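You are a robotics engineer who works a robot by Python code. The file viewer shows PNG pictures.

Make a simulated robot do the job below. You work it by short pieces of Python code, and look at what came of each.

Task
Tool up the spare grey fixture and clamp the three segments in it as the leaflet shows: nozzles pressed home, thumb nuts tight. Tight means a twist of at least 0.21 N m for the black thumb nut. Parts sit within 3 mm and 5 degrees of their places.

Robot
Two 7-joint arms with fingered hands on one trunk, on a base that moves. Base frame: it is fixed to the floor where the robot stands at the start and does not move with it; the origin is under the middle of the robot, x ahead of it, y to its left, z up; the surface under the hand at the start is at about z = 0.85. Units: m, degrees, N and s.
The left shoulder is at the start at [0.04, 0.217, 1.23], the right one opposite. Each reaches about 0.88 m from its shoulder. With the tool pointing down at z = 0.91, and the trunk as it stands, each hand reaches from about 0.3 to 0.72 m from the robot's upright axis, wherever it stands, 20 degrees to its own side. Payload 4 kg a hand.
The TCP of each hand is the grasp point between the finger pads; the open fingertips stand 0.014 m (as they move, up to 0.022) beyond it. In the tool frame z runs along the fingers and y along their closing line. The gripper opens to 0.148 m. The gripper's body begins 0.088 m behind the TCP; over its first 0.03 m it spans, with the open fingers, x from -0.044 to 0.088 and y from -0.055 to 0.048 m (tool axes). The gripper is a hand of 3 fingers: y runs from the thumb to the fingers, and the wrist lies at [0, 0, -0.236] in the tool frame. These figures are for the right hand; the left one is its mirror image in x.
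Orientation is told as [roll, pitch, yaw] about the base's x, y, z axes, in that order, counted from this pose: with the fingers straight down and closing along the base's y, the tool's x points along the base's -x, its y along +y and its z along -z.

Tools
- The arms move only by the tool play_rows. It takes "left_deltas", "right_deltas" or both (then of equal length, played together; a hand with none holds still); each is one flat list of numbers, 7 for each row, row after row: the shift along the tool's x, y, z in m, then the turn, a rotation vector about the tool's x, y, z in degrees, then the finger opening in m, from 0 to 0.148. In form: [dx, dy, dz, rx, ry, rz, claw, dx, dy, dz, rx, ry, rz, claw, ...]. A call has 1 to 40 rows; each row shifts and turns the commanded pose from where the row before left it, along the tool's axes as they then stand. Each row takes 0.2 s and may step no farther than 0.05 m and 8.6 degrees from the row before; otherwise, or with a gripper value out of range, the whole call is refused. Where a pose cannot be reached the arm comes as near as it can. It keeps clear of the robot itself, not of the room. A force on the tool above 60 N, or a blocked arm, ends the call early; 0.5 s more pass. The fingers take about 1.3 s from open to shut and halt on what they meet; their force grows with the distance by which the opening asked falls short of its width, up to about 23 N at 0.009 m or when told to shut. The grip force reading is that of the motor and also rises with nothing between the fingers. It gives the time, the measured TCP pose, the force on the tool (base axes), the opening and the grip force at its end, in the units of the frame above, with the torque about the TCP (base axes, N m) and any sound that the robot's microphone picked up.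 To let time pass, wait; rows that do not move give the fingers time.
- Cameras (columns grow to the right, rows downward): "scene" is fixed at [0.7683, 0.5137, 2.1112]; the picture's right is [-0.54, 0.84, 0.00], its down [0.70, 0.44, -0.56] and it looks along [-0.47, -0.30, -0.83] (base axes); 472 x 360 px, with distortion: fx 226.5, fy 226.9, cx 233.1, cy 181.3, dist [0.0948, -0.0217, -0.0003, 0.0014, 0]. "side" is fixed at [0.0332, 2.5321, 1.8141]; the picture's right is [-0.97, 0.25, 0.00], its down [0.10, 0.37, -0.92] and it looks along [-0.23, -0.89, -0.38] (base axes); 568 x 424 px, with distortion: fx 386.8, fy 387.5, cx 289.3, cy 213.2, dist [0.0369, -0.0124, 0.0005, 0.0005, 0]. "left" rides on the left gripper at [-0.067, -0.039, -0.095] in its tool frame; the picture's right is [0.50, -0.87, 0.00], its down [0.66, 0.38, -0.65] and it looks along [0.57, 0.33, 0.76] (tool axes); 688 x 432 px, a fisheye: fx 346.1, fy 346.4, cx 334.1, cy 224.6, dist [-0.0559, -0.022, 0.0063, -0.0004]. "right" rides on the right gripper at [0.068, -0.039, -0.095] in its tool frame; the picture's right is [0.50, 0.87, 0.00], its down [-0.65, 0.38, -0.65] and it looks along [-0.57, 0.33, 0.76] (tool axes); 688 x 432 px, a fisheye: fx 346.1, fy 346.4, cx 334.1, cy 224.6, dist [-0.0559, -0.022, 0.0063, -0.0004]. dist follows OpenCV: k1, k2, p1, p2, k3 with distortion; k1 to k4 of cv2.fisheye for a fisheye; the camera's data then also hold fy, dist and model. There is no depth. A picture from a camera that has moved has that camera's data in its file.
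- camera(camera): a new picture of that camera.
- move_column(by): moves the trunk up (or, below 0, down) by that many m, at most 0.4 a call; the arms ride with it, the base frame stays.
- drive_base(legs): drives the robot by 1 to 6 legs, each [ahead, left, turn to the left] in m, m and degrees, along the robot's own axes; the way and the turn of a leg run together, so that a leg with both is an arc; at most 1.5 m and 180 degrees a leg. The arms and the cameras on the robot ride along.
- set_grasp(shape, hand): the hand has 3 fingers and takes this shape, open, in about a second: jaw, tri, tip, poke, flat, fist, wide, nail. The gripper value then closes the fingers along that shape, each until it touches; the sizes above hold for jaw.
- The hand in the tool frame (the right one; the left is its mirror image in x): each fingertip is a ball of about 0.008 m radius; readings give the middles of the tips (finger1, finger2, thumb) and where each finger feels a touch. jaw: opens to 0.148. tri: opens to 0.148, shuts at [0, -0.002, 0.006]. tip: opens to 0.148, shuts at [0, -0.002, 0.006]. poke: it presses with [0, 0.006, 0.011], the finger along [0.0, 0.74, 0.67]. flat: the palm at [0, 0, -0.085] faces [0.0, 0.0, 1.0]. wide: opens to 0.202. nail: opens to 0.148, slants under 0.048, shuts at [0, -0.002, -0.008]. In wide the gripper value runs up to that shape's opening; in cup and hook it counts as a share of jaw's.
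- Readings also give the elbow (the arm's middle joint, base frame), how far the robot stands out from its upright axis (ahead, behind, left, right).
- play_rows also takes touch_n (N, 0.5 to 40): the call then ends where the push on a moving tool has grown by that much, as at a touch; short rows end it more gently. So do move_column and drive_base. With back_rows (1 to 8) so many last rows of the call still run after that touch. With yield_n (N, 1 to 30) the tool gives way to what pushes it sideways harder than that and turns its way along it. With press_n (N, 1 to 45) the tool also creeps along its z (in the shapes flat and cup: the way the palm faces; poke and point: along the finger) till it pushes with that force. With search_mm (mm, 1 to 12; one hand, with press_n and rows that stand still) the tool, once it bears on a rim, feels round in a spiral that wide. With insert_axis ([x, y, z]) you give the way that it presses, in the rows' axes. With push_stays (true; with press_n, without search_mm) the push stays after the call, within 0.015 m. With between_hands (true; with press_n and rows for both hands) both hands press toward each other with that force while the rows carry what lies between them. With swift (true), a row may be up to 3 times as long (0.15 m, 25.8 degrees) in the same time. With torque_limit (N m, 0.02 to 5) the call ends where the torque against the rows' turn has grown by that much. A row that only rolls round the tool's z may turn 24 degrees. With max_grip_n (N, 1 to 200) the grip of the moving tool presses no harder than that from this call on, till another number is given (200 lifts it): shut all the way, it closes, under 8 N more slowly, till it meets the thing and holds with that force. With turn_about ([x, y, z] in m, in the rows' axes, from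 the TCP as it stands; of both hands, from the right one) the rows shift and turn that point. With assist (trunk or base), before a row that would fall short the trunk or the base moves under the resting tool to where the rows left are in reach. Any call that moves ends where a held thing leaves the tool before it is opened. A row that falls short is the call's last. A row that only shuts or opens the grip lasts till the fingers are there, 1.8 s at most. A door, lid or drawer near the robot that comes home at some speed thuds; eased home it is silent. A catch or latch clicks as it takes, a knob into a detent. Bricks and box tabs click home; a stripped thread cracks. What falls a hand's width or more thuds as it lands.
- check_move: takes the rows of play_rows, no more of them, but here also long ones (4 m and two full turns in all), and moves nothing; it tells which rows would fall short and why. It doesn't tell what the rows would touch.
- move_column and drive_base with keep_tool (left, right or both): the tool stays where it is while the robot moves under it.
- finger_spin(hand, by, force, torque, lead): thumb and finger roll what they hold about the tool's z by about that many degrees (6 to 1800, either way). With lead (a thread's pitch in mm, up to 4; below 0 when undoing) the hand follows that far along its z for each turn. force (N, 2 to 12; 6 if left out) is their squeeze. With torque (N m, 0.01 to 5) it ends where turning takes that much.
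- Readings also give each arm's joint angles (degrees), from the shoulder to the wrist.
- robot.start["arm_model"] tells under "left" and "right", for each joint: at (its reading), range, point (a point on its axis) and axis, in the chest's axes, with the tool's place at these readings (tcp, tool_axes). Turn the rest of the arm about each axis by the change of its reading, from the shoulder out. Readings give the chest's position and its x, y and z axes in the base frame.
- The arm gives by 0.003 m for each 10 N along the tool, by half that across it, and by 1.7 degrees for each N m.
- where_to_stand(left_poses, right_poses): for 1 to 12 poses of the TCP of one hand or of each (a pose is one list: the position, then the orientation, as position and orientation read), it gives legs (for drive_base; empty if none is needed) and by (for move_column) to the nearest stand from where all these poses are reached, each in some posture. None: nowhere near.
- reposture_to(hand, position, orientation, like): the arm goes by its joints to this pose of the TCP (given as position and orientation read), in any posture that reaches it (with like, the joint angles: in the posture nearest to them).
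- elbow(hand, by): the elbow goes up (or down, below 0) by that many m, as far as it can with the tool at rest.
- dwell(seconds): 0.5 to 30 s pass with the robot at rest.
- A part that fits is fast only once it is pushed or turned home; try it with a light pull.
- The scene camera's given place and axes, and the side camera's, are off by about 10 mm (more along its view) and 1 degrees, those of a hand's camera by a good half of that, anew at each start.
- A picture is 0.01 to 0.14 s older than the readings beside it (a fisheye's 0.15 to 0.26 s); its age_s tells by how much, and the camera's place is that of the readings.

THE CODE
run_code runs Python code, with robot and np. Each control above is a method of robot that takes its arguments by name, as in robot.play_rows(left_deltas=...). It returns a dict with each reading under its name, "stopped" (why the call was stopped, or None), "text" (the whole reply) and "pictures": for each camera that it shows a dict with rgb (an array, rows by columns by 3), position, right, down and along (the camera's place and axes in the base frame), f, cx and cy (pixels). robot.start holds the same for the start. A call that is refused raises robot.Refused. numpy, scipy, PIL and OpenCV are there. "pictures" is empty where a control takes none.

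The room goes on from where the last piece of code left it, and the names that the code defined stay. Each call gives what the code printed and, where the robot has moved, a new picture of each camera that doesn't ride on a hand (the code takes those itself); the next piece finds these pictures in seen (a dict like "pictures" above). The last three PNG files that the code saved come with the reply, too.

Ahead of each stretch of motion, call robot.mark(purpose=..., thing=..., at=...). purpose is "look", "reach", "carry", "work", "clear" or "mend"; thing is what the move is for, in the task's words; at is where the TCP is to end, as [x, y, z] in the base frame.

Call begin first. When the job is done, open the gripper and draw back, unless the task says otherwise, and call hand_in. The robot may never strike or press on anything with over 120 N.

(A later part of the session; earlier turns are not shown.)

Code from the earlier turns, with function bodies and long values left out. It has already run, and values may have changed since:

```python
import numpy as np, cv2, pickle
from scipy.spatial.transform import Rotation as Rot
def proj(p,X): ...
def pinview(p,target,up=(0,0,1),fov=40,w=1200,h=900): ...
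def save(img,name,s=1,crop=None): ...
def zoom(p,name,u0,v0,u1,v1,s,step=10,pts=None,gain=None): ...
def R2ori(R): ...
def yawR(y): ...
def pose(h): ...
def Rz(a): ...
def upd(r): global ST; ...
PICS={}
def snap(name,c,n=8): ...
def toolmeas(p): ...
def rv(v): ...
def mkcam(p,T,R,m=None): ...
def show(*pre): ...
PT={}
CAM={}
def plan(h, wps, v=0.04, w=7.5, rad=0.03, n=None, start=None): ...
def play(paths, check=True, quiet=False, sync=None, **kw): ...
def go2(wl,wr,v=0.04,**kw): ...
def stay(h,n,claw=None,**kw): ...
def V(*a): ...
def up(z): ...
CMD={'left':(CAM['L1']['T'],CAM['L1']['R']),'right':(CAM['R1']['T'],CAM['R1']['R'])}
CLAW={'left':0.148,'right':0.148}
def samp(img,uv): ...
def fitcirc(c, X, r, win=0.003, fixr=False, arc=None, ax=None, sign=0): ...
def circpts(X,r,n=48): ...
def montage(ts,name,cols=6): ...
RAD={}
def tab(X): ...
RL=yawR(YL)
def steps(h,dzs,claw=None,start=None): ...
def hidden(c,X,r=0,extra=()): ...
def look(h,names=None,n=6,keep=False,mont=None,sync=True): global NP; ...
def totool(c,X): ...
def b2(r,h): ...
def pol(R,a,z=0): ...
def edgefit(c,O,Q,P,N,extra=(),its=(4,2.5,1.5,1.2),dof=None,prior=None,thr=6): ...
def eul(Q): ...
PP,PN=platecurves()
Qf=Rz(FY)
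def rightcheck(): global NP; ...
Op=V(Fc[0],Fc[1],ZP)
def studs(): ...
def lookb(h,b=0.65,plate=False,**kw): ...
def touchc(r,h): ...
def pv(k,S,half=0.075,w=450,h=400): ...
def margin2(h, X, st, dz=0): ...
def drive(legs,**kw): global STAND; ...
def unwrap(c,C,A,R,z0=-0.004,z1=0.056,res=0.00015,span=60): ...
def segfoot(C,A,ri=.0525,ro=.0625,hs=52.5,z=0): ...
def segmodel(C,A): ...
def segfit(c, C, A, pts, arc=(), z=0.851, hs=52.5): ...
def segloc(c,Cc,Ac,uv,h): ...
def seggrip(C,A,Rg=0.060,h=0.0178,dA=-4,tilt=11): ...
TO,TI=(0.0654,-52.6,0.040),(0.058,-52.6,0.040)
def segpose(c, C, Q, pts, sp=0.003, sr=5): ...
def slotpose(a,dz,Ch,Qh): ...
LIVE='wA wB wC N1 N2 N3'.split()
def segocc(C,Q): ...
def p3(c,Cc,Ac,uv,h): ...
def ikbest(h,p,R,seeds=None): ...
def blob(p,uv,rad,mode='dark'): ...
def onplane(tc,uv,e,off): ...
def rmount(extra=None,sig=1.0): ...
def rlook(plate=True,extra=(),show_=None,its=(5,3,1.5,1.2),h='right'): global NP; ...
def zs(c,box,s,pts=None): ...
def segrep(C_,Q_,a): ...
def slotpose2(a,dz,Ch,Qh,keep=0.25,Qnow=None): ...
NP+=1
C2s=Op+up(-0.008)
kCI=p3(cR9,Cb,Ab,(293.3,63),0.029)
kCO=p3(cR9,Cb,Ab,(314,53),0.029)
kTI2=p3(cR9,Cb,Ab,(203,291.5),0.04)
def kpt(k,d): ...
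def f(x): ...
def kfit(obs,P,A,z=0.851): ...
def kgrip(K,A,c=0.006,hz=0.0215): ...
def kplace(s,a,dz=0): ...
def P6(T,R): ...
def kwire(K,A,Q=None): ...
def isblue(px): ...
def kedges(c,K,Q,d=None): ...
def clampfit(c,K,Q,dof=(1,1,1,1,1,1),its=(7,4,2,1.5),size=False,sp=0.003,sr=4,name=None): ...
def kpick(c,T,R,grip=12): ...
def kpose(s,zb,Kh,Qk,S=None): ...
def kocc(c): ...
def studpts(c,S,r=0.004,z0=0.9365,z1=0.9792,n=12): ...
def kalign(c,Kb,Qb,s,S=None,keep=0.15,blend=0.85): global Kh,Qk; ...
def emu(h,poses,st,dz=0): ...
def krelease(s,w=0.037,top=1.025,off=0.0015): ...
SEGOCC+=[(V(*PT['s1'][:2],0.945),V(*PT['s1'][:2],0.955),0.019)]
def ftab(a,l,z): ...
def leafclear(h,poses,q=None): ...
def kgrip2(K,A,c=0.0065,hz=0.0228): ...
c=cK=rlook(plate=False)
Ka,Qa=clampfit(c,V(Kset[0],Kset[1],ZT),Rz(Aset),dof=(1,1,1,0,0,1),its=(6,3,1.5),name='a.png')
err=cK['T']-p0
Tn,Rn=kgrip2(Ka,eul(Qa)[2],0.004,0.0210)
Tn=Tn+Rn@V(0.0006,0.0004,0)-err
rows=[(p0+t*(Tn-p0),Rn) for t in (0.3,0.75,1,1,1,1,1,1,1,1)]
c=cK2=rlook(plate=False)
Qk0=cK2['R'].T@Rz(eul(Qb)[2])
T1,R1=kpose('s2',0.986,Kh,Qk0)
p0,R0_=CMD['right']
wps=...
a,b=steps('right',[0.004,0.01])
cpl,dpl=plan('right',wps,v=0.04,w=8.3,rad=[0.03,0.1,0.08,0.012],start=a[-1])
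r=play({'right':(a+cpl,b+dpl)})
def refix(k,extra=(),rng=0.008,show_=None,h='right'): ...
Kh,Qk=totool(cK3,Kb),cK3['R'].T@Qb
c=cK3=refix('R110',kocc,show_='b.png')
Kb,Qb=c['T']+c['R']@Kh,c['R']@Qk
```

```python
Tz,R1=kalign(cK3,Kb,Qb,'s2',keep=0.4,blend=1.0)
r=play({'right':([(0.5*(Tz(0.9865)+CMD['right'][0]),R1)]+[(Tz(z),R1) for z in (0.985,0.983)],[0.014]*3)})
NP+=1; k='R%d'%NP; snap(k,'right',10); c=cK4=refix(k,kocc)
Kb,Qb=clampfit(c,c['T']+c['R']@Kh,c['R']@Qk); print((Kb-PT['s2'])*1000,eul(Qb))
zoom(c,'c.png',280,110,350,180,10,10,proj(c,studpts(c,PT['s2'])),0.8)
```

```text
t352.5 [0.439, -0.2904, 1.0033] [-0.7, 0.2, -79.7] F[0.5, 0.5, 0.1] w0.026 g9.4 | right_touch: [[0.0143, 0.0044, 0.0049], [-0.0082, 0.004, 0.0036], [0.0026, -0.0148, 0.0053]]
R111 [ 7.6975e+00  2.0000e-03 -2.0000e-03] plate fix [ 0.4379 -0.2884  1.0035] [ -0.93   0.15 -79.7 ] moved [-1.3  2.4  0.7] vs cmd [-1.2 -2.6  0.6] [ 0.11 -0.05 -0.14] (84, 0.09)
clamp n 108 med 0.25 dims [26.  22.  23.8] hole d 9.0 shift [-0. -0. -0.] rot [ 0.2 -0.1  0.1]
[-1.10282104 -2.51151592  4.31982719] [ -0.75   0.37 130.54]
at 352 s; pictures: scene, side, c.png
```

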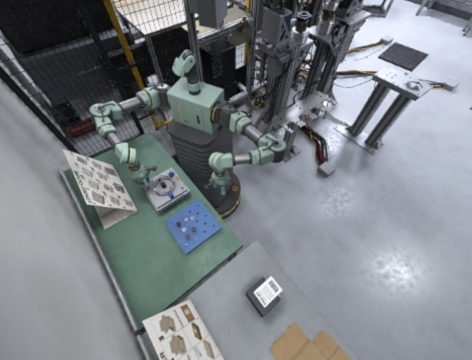

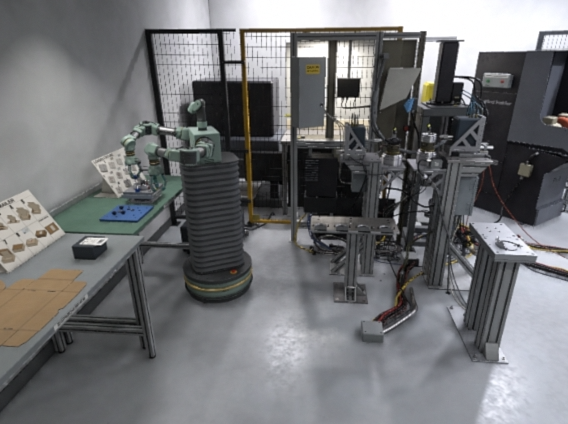

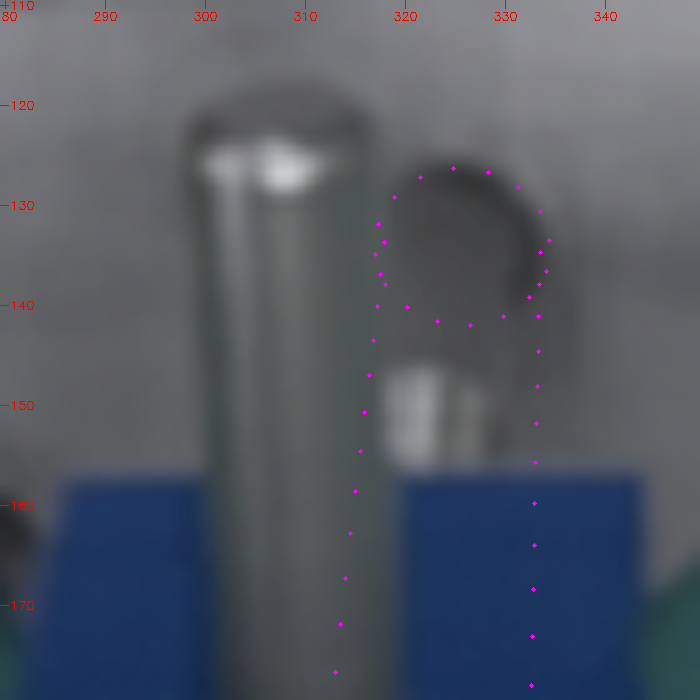

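```python
Tz,R1=kalign(cK4,Kb,Qb,'s2',keep=0.6,blend=0.8)
r=play({'right':([(Tz(z),R1) for z in (0.983,0.982,0.9805,0.979,0.977,0.975,0.972,0.968)],[0.014]*8)},touch_n=3)
NP+=1; k='R%d'%NP; snap(k,'right',10); c=cK5=refix(k,kocc)
Kb,Qb=clampfit(c,c['T']+c['R']@Kh,c['R']@Qk); print((Kb-PT['s2'])*1000,eul(Qb))
zoom(c,'a.png',200,60,440,290,4.5,20,None,0.7)
```

```text
t354.6 [0.4391, -0.2886, 0.987] [-1.4, -0.2, -80.2] F[-0.1, -0.5, -0.1] w0.026 g9.4 | right_touch: [[0.0141, 0.0053, 0.005], [-0.0083, 0.0042, 0.0042], [0.0028, -0.0138, 0.005]]
R112 [ 7.6783e+00  2.0000e-03 -1.0000e-03] plate fix [ 0.439  -0.2857  0.988 ] [ -1.89  -0.37 -80.37] moved [-1.2  2.2  1.6] vs cmd [-0.1  0.2  0. ] [-0.51 -0.55 -0.48] (85, 0.09)
clamp n 109 med 0.20 dims [26.  22.  23.8] hole d 8.8 shift [0.1 0.1 0.1] rot [-0.9 -0.2 -0.5]
[ -0.11522522  -0.27414703 -11.06530889] [  0.77   1.1  129.4 ]
at 355 s; pictures: scene, side, a.png
```

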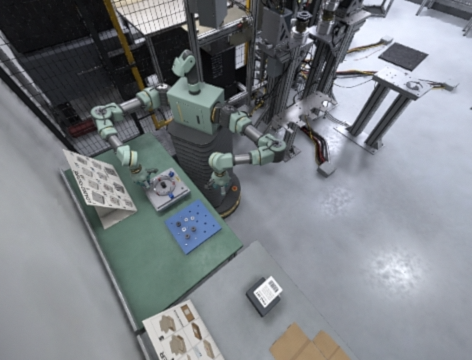

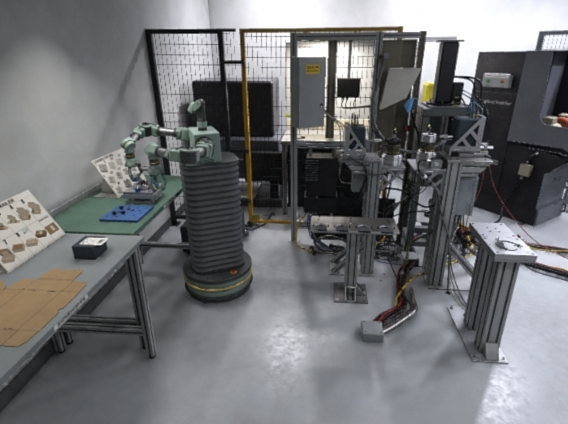

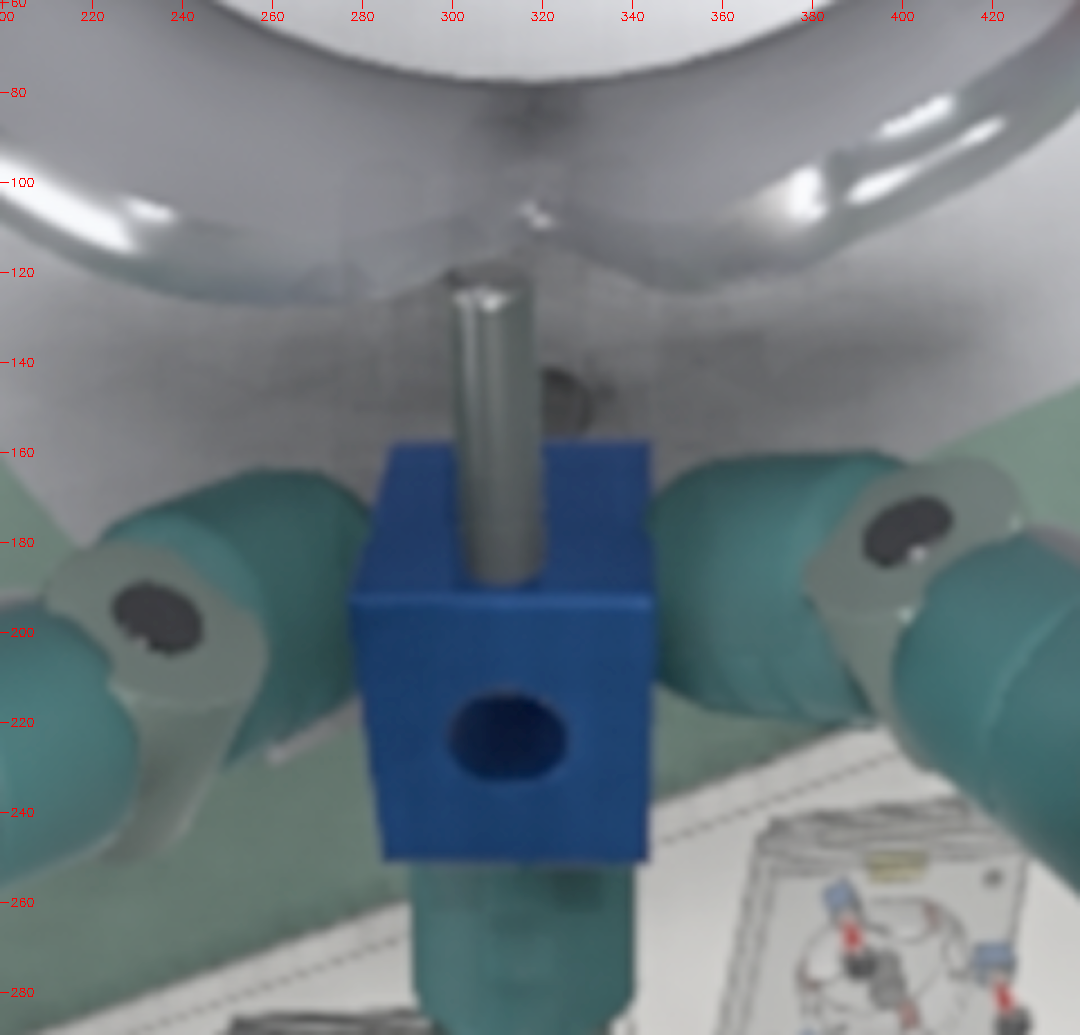

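```python
p0,R1=CMD['right']; Qt=Rz(130.2); e=Rot.from_matrix(Qt@Qb.T).as_rotvec(); R1=rv(0.6*e)@R1
r=play({'right':([(p0-up(z),R1) for z in (0.003,0.008,0.013,0.018,0.023,0.027,0.029,0.031,0.0325,0.034,0.035)],[0.014]*11)},touch_n=4)
r=stay('right',2)
NP+=1; k='R%d'%NP; snap(k,'right',10); c=cK5=refix(k,kocc)
Kb,Qb=clampfit(c,c['T']+c['R']@Kh,c['R']@Qk); print((Kb-V(*PT['s2'][:2],0.9365))*1000,eul(Qb),totool(c,Kb)*1000)
zoom(c,'a.png',130,20,500,310,3.2,20,None,0.7)
```

```text
t357.7 [0.441, -0.2894, 0.9553] [-1.3, 1.0, -79.7] F[-0.4, -1.8, 1.4] w0.0271 g11.9 STOP stopped in row 11 (right hand): the force on the tool changed by as much as was asked; the commanded pose now  | right_touch: [[0.0133, 0.005, 0.0032], [-0.0077, 0.0049, 0.0027], [0.0032, -0.0143, 0.0044]]
t358.3 [0.441, -0.2894, 0.9554] [-1.3, 1.0, -79.6] F[-0.12, -2.3, 1.81] w0.0271 g12.1 | right_touch: [[0.0148, 0.0038, 0.0038], [-0.0083, 0.0048, 0.0038], [0.0025, -0.0149, 0.004]]
R113 [ 7.9131e+00  2.0000e-03 -2.0000e-03] plate fix [ 0.4389 -0.2861  0.9546] [ -1.79   0.77 -79.82] moved [-1.9  2.9  0.5] vs cmd [-2.1  3.3 -0.7] [-0.49 -0.23 -0.12] (79, 0.08)
clamp n 81 med 0.29 dims [26.  22.  23.8] hole d 7.5 shift [-0.4  0.9  1.9] rot [-1.3 -1.7  0.2]
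[-0.11214869  0.2842557   0.0445251 ] [ -0.74   1.5  130.63] [ 2.0280372  -0.90154194 18.09855453]
at 358 s; pictures: scene, side, a.png
```

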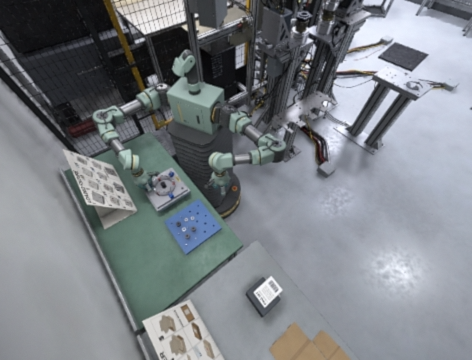

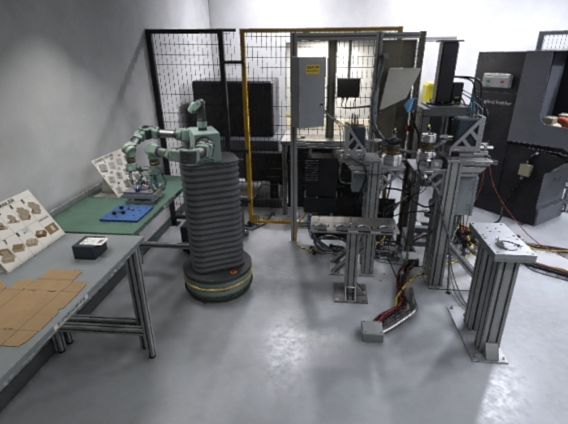

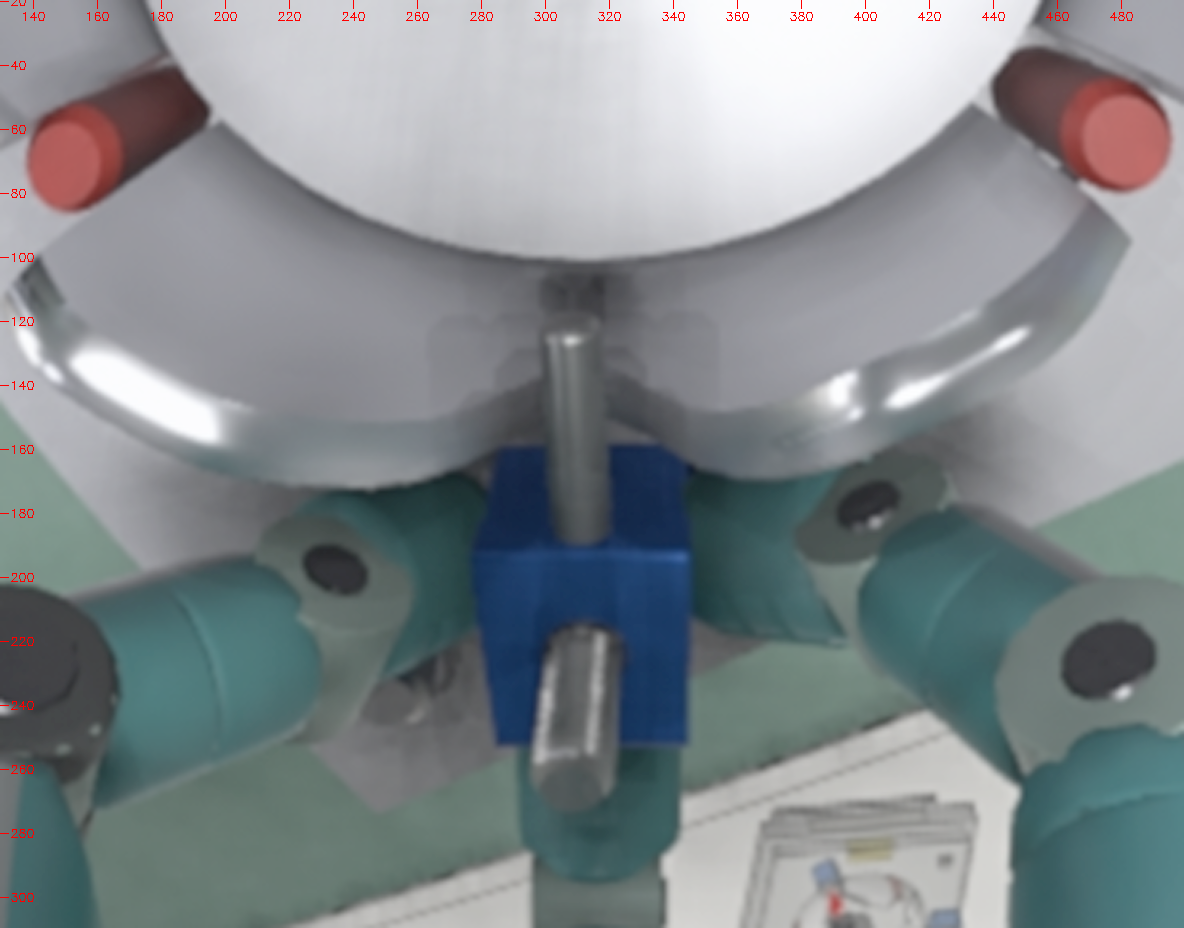

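```python
r=krelease('s2',w=0.036,off=0.0035)
SEGOCC+=[(V(*PT['s2'][:2],0.945),V(*PT['s2'][:2],0.955),0.019)]
NP+=1; k='R%d'%NP; snap(k,'right',10); c=cK6=refix(k)
Kb,Qb=clampfit(c,V(*PT['s2'][:2],0.9365),Rz(130.2)); print((Kb-V(*PT['s2'][:2],0.9365))*1000,eul(Qb))
Qs=Qf@Rz(-30)
zoom(c,'a.png',130,0,500,230,3.4,20,proj(c,[C2s+up(0.001)+Qs@pol(*k) for k in (kCI,kCO,kTI2,TO)]),0.7)
NP+=1; k='L%d'%NP; snap(k,'left'); zoom(PICS[k],'b.png',0,0,688,432,1.5,50,None,0.8)
```

```text
t361.2 [0.4441, -0.2909, 1.0253] [0.3, -0.1, -79.7] F[0.9, 0.2, 0.0] w0.0459 g0.1
R114 [ 5.5805e+00  4.0000e-03 -4.0000e-03] plate fix [ 0.4408 -0.2883  1.0211] [ -0.18   0.13 -79.76] moved [-2.6  2.9 -4.1] vs cmd [-2.5  3.8 -3.9] [-0.18  0.13 -0.06] (92, 0.14)
clamp n 97 med 0.19 dims [26.  22.  23.8] hole d 7.8 shift [-1.1  0.4 -1.8] rot [-0.7  0.3 -1.1]
[-1.19451257  0.07399084 -1.76395738] [  0.68   0.39 129.15]
at 361 s; pictures: scene, side, a.png, b.png
```

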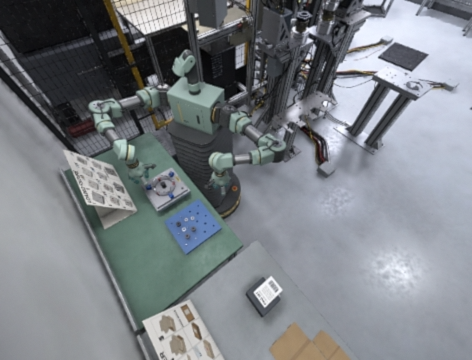

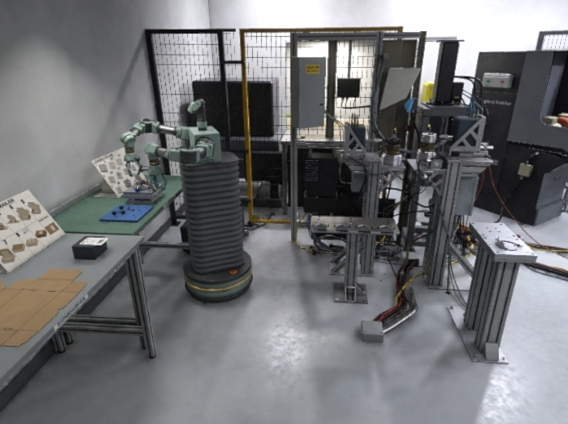

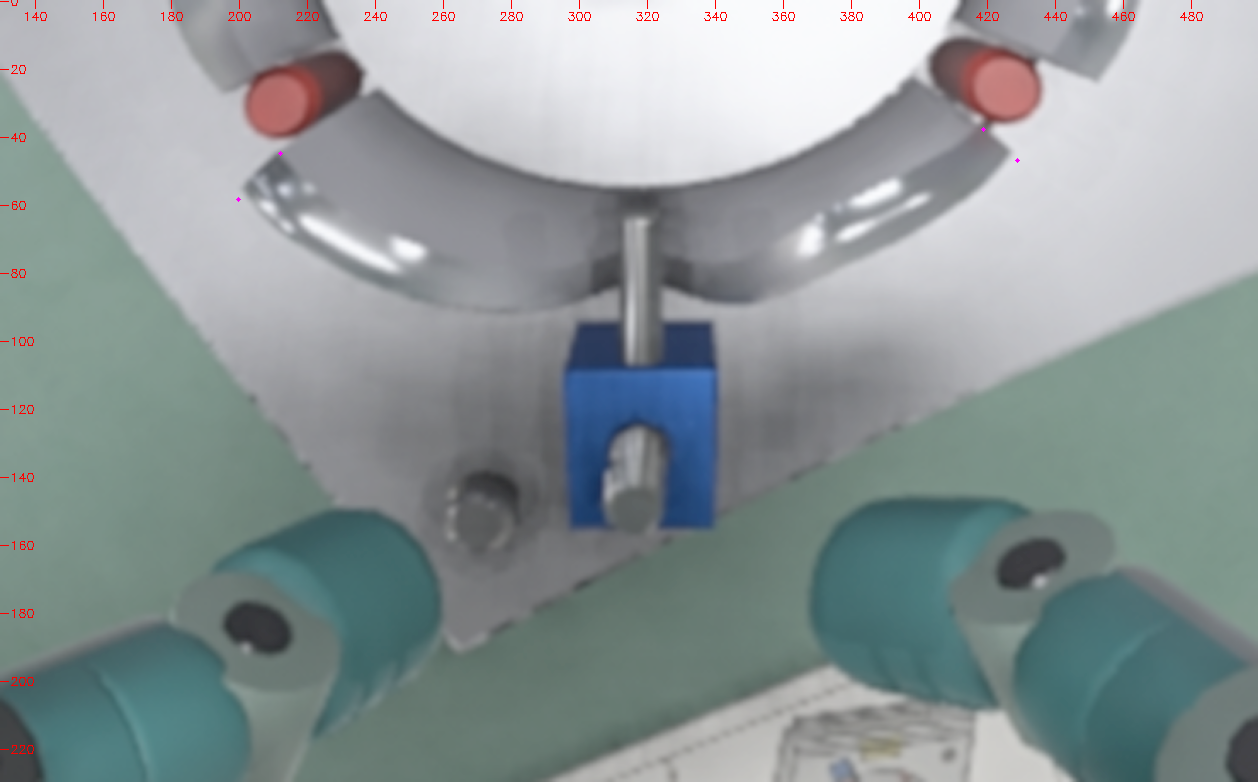

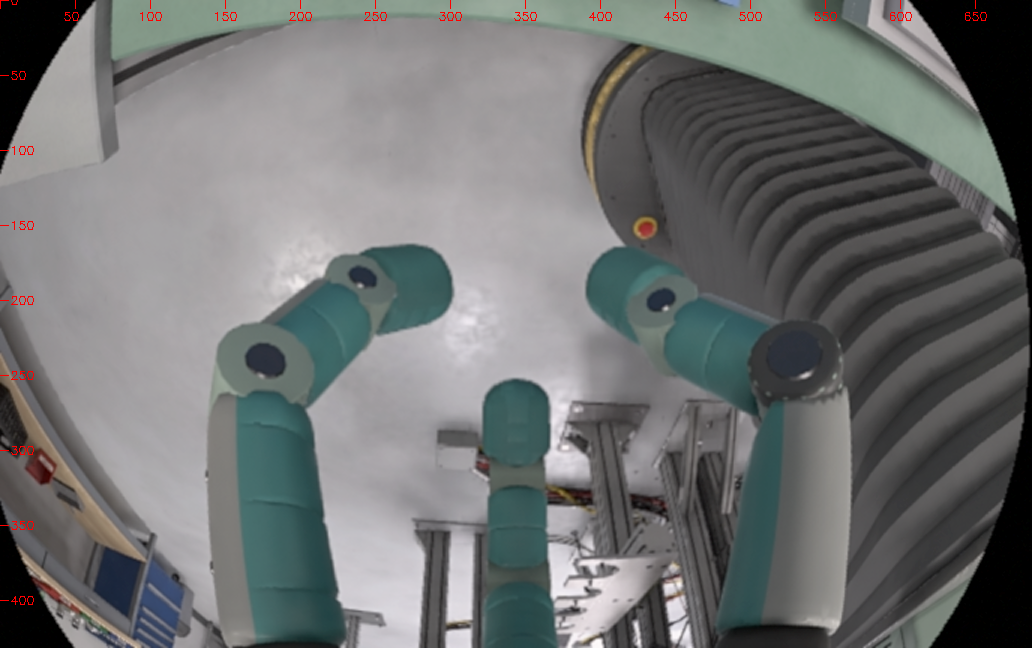

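```python
show('w','N','pg','t','rA','DA','nzA')
print(RAD)
best=[]
for k,cc in CAM.items():
    if k[0]!='L': continue
    for n in ('wA','wB','wC','N2','N3'):
        if not hidden(cc,PT[n],0.011): 
            v=cc['position']-PT[n]; best.append((n,round(np.linalg.norm(v),3),round(np.degrees(np.arcsin(v[2]/np.linalg.norm(v)))),k))
ts=[]
for n in ('wB','wC','N2'):
    L=[b for b in best if b[0]==n]; a=sorted(L,key=lambda b:b[1])[:2]+sorted([b for b in L if b[2]<50],key=lambda b:b[1])[:2]
    for b in a:
        cc=CAM[b[3]]; q=pinview(cc,PT[n]-up(0.004),fov=np.degrees(2*np.arctan(0.024/b[1])),w=340,h=300); im=(255*(q['rgb']/255.)**0.7).astype(np.uint8).copy()
        for u in proj(q,np.vstack([circpts(PT[n],RAD[n],16),circpts(V(*PT[n][:2],0.866),RAD[n],16)])): cv2.circle(im,(int(u[0]),int(u[1])),1,(255,0,255),-1)
        cv2.putText(im,str(b),(3,14),0,0.4,(255,255,0),1); ts.append(im)
montage(ts,'a.png',4)
```

```text
DA [0.4229 0.1048 0.8924] [0.7 0.7 1. ]
N1 [0.539  0.0704 0.8852] [0.6 0.6 0.8]
N2 [0.4879 0.0724 0.8852] [0.5 0.6 0.8]
N3 [ 0.5094 -0.0175  0.8852] [0.5 0.6 0.7]
nzA [0.4083 0.1528 0.874 ] [0.7 0.8 0.9]
pg1 [0.5772 0.0929 0.8758] [1.1 1.2 1.4]
pg2 [0.5502 0.0176 0.8758] [1.  1.  1.4]
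pg3 [0.4941 0.0375 0.8758] [0.9 1.  1.4]
pg4 [ 0.4674 -0.0372  0.8758] [0.8 0.9 1.4]
pg5 [0.521  0.1126 0.8758] [1.  1.2 1.4]
rA [0.4652 0.1319 0.892 ] [0.7 0.7 0.8]
tBL [0.6182 0.1195 0.8656] [0.8 0.9 1. ]
tFL [0.3936 0.2015 0.8656] [1.  1.3 1. ]
tFR [ 0.3132 -0.0243  0.8656] [0.8 0.6 1. ]
wA [0.5159 0.0255 0.8716] [0.5 0.6 0.7]
wB [ 4.640e-01 -6.000e-04  8.717e-01] [0.5 0.5 0.7]
wC [0.4375 0.0252 0.8717] [0.5 0.6 0.7]
{'wA': 0.01, 'wB': 0.01, 'wC': 0.01, 'N1': 0.0039, 'N2': 0.0039, 'N3': 0.0039, 'rA': 0.0044, 'rB': 0.0044, 'rC': 0.0044, 'DA': 0.0055, 'DB': 0.0055, 'nzA': 0.0053, 'nzB': 0.0053, 'nzC': 0.0053, 'd1': 0.006, 'd2': 0.006, 'h1': 0.004, 'h2': 0.004, 'h3': 0.004, 'pg1': 0.0025, 'pg2': 0.0025, 'pg3': 0.0025, 'pg4': 0.0025, 'pg5': 0.0025, 's1': 0.0038, 's2': 0.0038, 's3': 0.0038, 'pd1': 0.0062, 'pd2': 0.0062, 'ps1': 0.0044, 'ps2': 0.0044, 'ps3': 0.0044, 'k1': 0.0035, 'k2': 0.0035, 'tC': 0.004}
at 361 s; pictures: a.png
```

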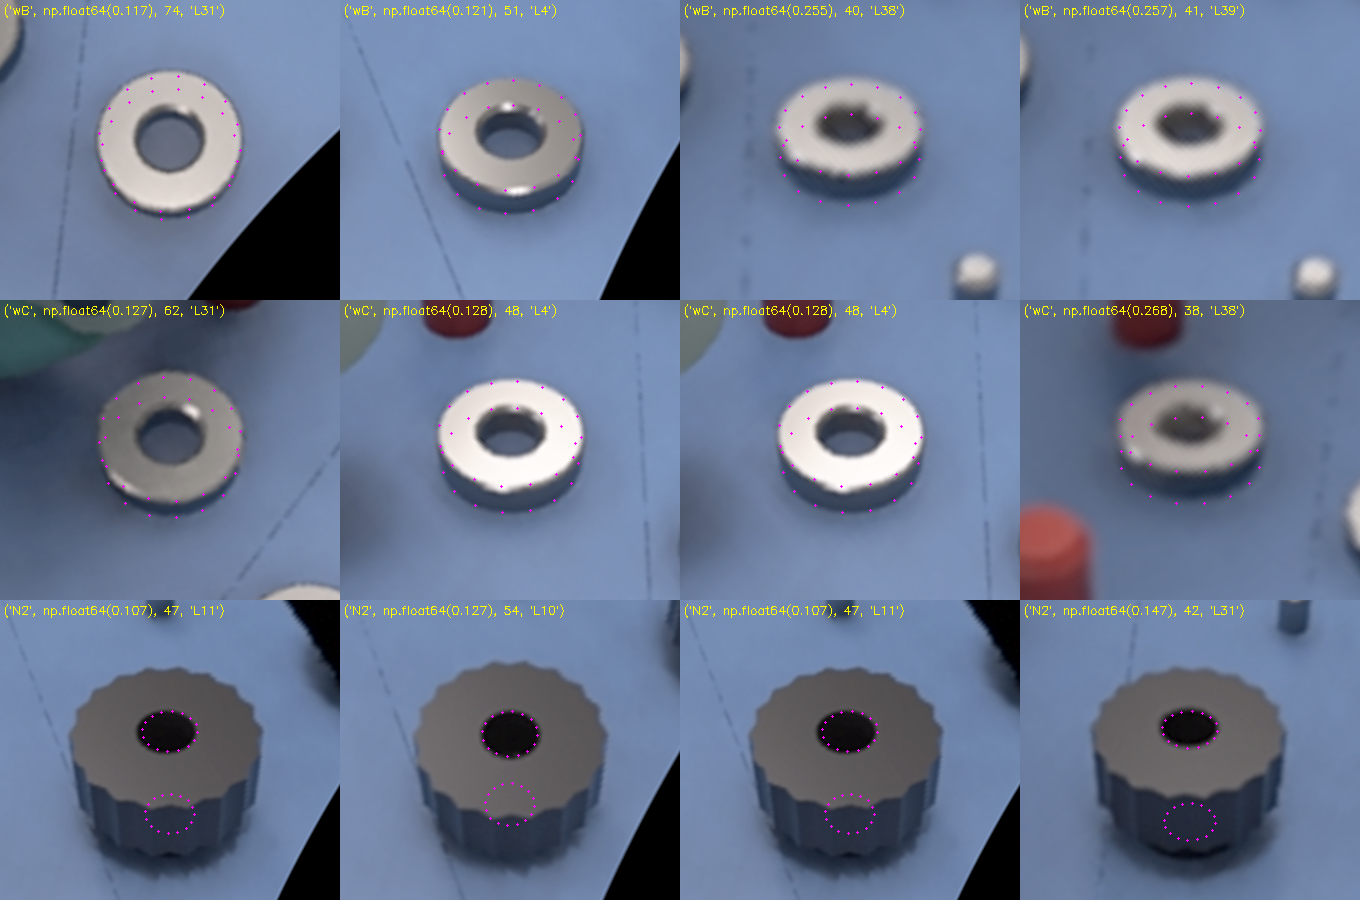

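```python
robot.mark(purpose='reach',thing='washer 1',at=[float(PT['wC'][0]),float(PT['wC'][1]),0.8665])
r=upd(robot.set_grasp(shape='nail',hand='left')); CLAW['left']=r['left_gripper_width']; print(CLAW,pose('left')[0],CMD['left'][0])
Hh=V(*PT['wC'][:2],0.915)
r=go2([(Hh+V(-0.01,0.005,0.07),RL,0.05),(Hh,RL,0.029)],[(V(0.40,-0.33,1.055),None,0.046),(V(0.27,-0.56,1.06),yawR(-110),0.06)],v=0.036)
print(r['left_joint angles'],r['left_fingertips'])
c=look('left',sync=False,mont='b.png'); print(((c['T']-CMD['left'][0])*1000).round(1))
zoom(c,'a.png',0,0,688,432,1.8,50,proj(c,[PT[n] for n in PT if n.startswith(('w','N','pg'))]),0.8)
```

```text
{'left': 0.1386, 'right': 0.046} [0.2555 0.1159 1.0354] [0.2565 0.1142 1.0369]
t365.8 [0.4362, 0.0258, 0.9137] [0.1, -0.1, -19.3] F[-0.5, -0.2, 0.4] w0.0277 g0.0
t365.8 [0.2682, -0.5599, 1.0581] [-0.1, 0.3, -109.7] F[0.8, 0.2, 0.4] w0.0586 g0.0
[89.2, 37.1, -103.0, 87.6, -117.3, 91.0, -92.2] [[-0.019, 0.0113, -0.0079], [0.0189, 0.0103, -0.0081], [0.0, -0.022, -0.0092]]
L116 tool [0.4367 0.0261 0.915 ] [  0.11  -0.11 -19.33] d [-0.   0.4  0.7] used wA wB wC N1 rms 0.44 bad []
[-0.8  0.8  0. ]
at 366 s; pictures: scene, side, b.png, a.png
```

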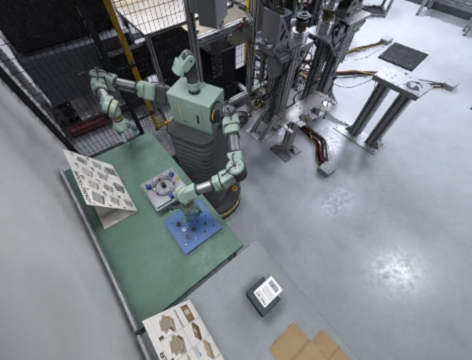

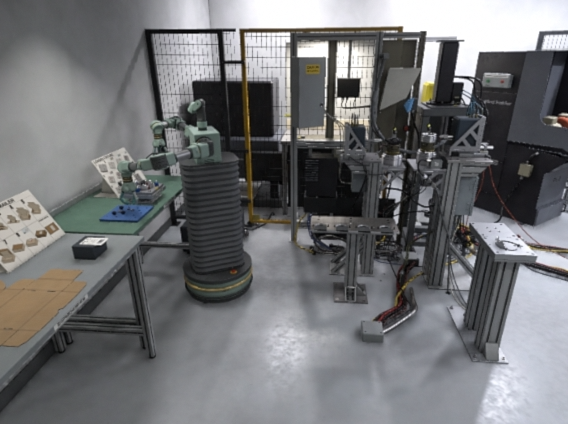

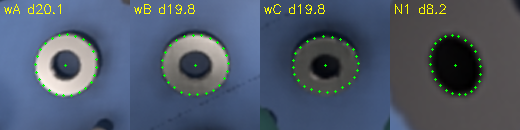

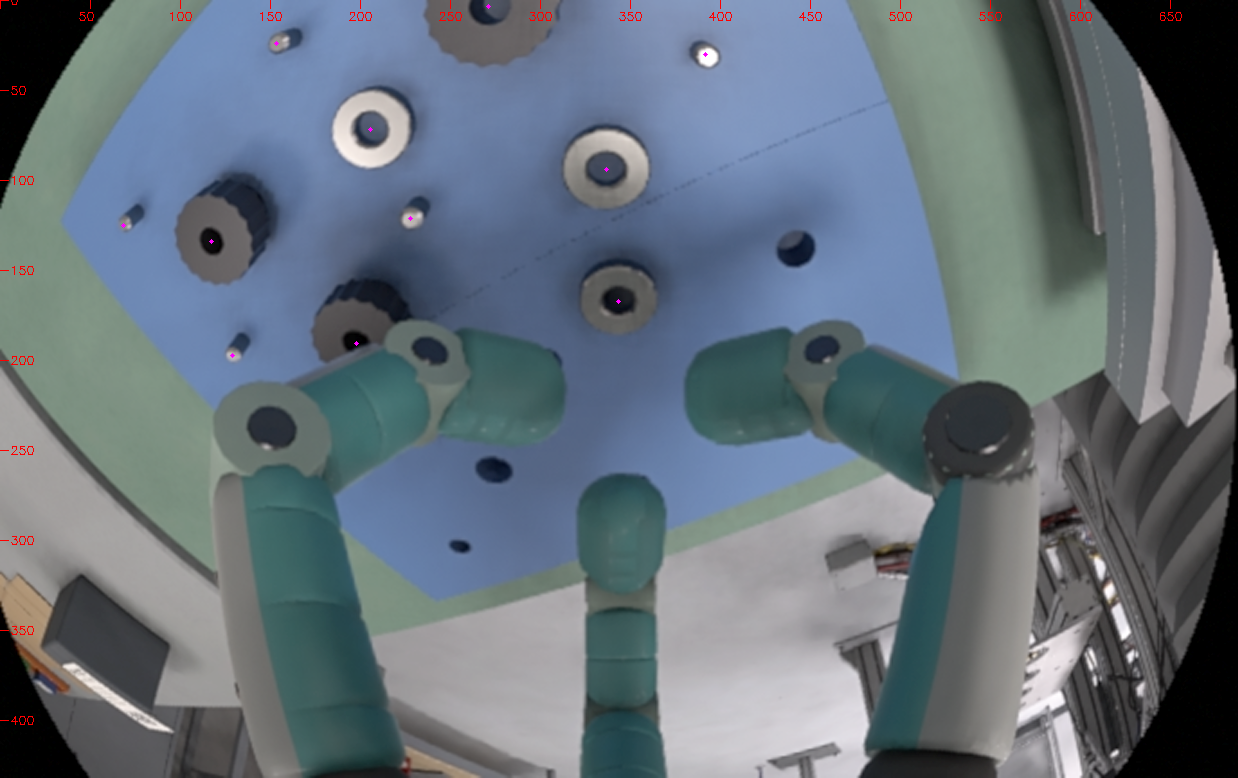

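```python
def wpick(c,n,R,zs=0.8664,grip=6,gc=V(0.0008,0.0003,0),shut=0.008):
    p0=CMD['left'][0]; CMD['left']=(p0+0.7*(c['T']-p0),CMD['left'][1]); t=PT[n]-R@gc; z0=CMD['left'][0][2]
    m=max(2,int(np.ceil((z0-zs-0.002)/0.01))+1); k=np.arange(m); wt=np.minimum(1,np.minimum(k+1.5,m-k)/2.5); zz=z0+(zs+0.0015-z0)*np.cumsum(wt)/wt.sum()
    play({'left':([(V(t[0],t[1],z),R) for z in zz],[CLAW['left']]*m)})
    stay('left',3,press_n=3)
    r=stay('left',2,claw=shut,press_n=3,max_grip_n=grip); print(r['left_fingertips'])
    CMD['left']=(V(t[0],t[1],r['left_position'][2]),R)
    if n in LIVE: LIVE.remove(n)
    return r
print(LIVE)
r=wpick(c,'wC',RL)
c=cW=look('left',sync=False); print(((c['T']-CMD['left'][0])*1000).round(1))
X,rr,s=fitcirc(c,V(*c['T'][:2],0.8716),0.0048,0.003,sign=1); print(totool(c,X)*1000,rr)
zoom(c,'a.png',270,160,420,300,7,10,proj(c,np.vstack([circpts(X,rr,16),circpts(X,0.01,24)])),0.7)
```

```text
['wA', 'wB', 'wC', 'N1', 'N2', 'N3']
t367.3 [0.4366, 0.0259, 0.8679] [0.1, -0.2, -19.2] F[0.2, -0.7, 0.2] w0.0277 g0.1
t368.1 [0.4378, 0.0252, 0.8654] [0.1, -0.2, -19.2] F[-0.44, -0.24, 1.63] w0.0277 g0.0 | left_touch: [[-0.0147, 0.0092, 0.0], [0.0162, 0.0086, -0.0002], [0.0002, -0.0214, -0.0004]]
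t369.1 [0.4385, 0.026, 0.8648] [0.1, -0.2, -19.2] F[0.0, 0.26, 2.88] w0.0197 g5.9 | left_touch: [[-0.0091, 0.0037, -0.0062], [0.0089, 0.0037, -0.0074], [0.0009, -0.0117, -0.0072]]
[[-0.0126, 0.0083, -0.0089], [0.0134, 0.0075, -0.0088], [-0.0004, -0.0181, -0.0104]]
L117 tool [0.4384 0.0249 0.8655] [-1.000e-02 -1.300e-01 -1.923e+01] d [-0.4 -0.8  0.6] used wA wB N1 N3 rms 0.56 bad []
[0.2 0.3 0.7]
[ 2.37477851  1.56920528 -6.11045704] 0.0036000771572928963
at 369 s; pictures: scene, side, a.png
```

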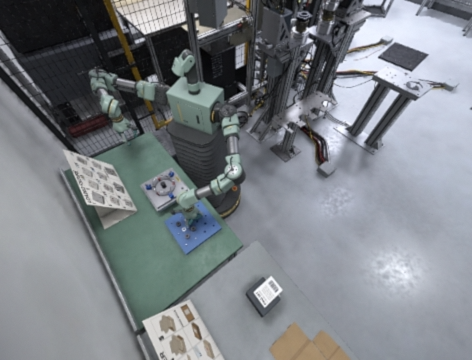

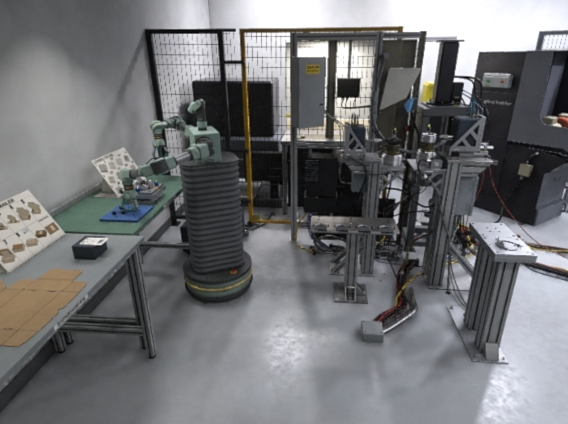

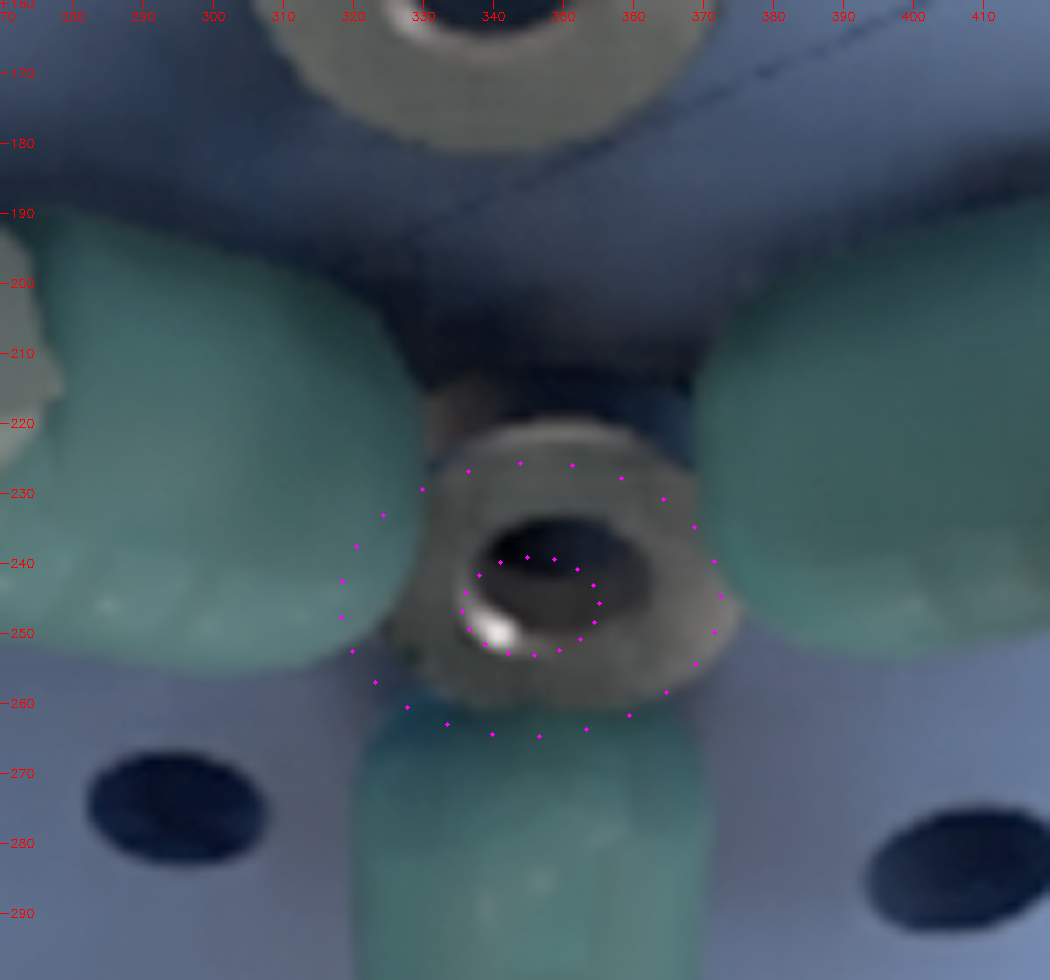

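```python
S=PT['s2']
robot.mark(purpose='carry',thing='washer 1',at=[float(S[0]),float(S[1]),0.9605])
r=play({'left':steps('left',[0.004,0.008,0.008])}); print(r['left_fingertips'])
c=cW2=look('left',sync=False); print(((c['T']-CMD['left'][0])*1000).round(1))
save(np.hstack([zoom(cc,None,305,195,395,280,8,10,None,0.6) for cc in (cW,cW2)]),'a.png')
```

```text
t370.3 [0.4365, 0.0244, 0.8846] [0.1, -0.2, -19.2] F[-0.1, 1.4, -0.6] w0.0176 g6.2 | left_touch: [[-0.0091, 0.0038, -0.0032], [0.0086, 0.0031, -0.0015], [-0.0007, -0.0115, -0.0027]]
[[-0.0133, 0.0073, -0.0087], [0.0134, 0.0075, -0.0088], [-0.0001, -0.018, -0.0091]]
L118 tool [0.4372 0.0243 0.8842] [  0.09  -0.12 -19.21] d [-0.3 -0.2 -0.8] used wA wB N1 rms 0.21 bad []
[-0.9 -0.4 -0.6]
at 370 s; pictures: scene, side, a.png
```

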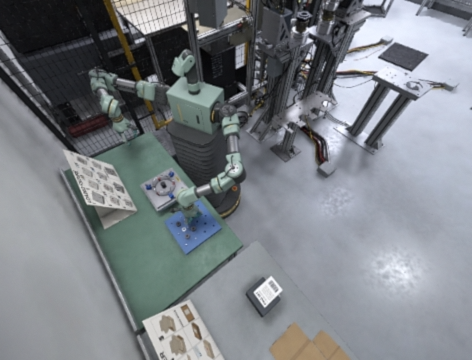

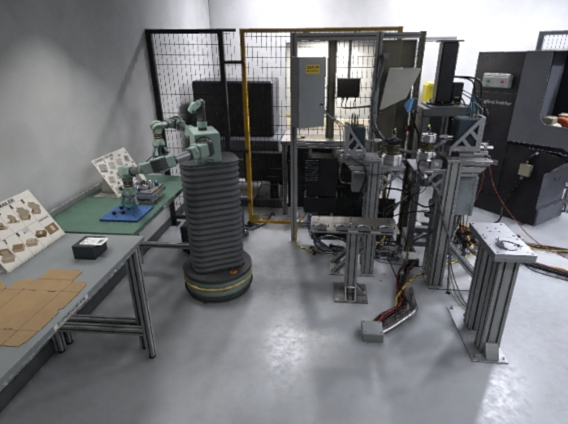

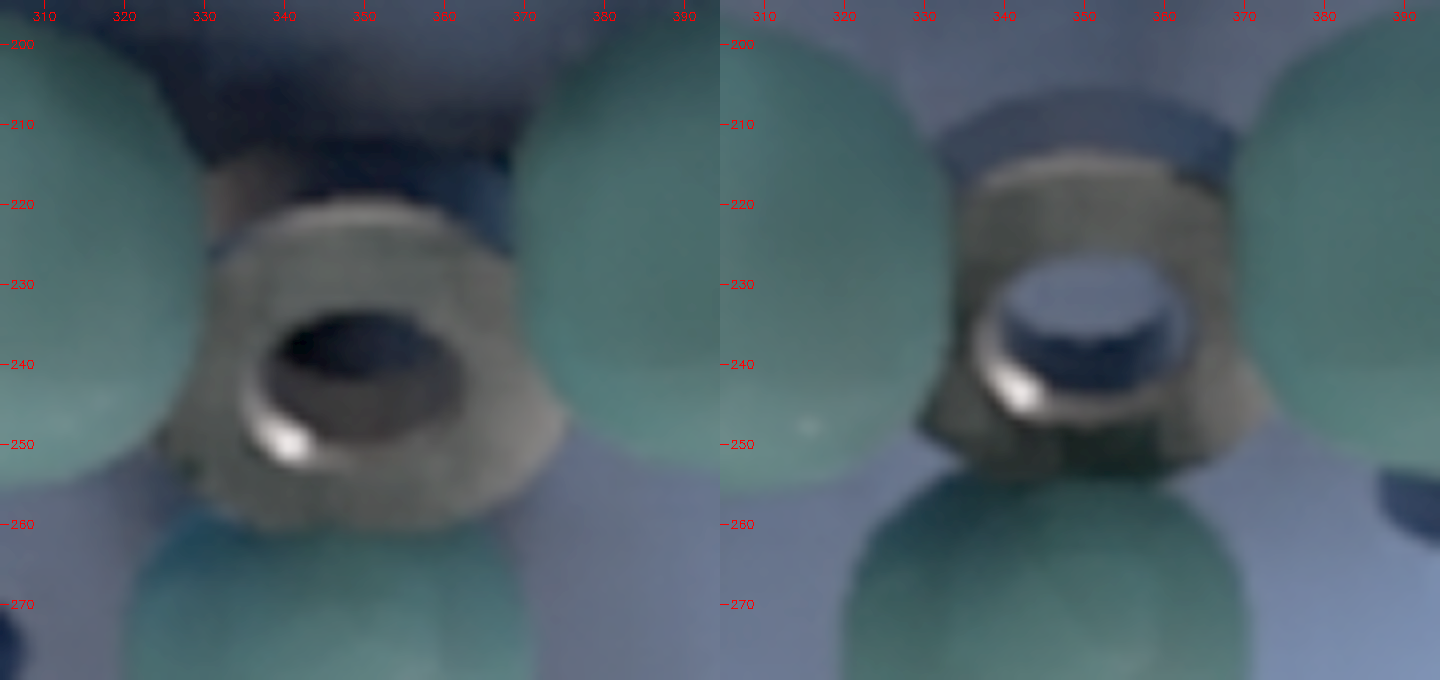

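```python
r=upd(robot.dwell(seconds=1.0)); b2(r,'left'); print(r['left_fingertips'])
c=cW3=look('left',sync=False)
save(np.hstack([zoom(cc,None,305,195,395,280,8,10,None,0.6) for cc in (cW2,cW3)]),'a.png')
```

```text
t371.3 [0.439, 0.0259, 0.8845] [0.1, -0.2, -19.2] F[-0.15, 0.05, -0.12] w0.0172 g6.0 | left_touch: [[-0.009, 0.0039, -0.0022], [0.0088, 0.0029, -0.0027], [-0.0009, -0.0128, -0.0022]]
[[-0.0133, 0.0073, -0.0087], [0.0124, 0.0069, -0.0085], [-0.0001, -0.018, -0.0091]]
L119 tool [0.438  0.0249 0.8847] [  0.09  -0.11 -19.25] d [-0.9 -0.4 -0.5] used wA wB N1 rms 0.26 bad []
at 371 s; pictures: scene, side, a.png
```

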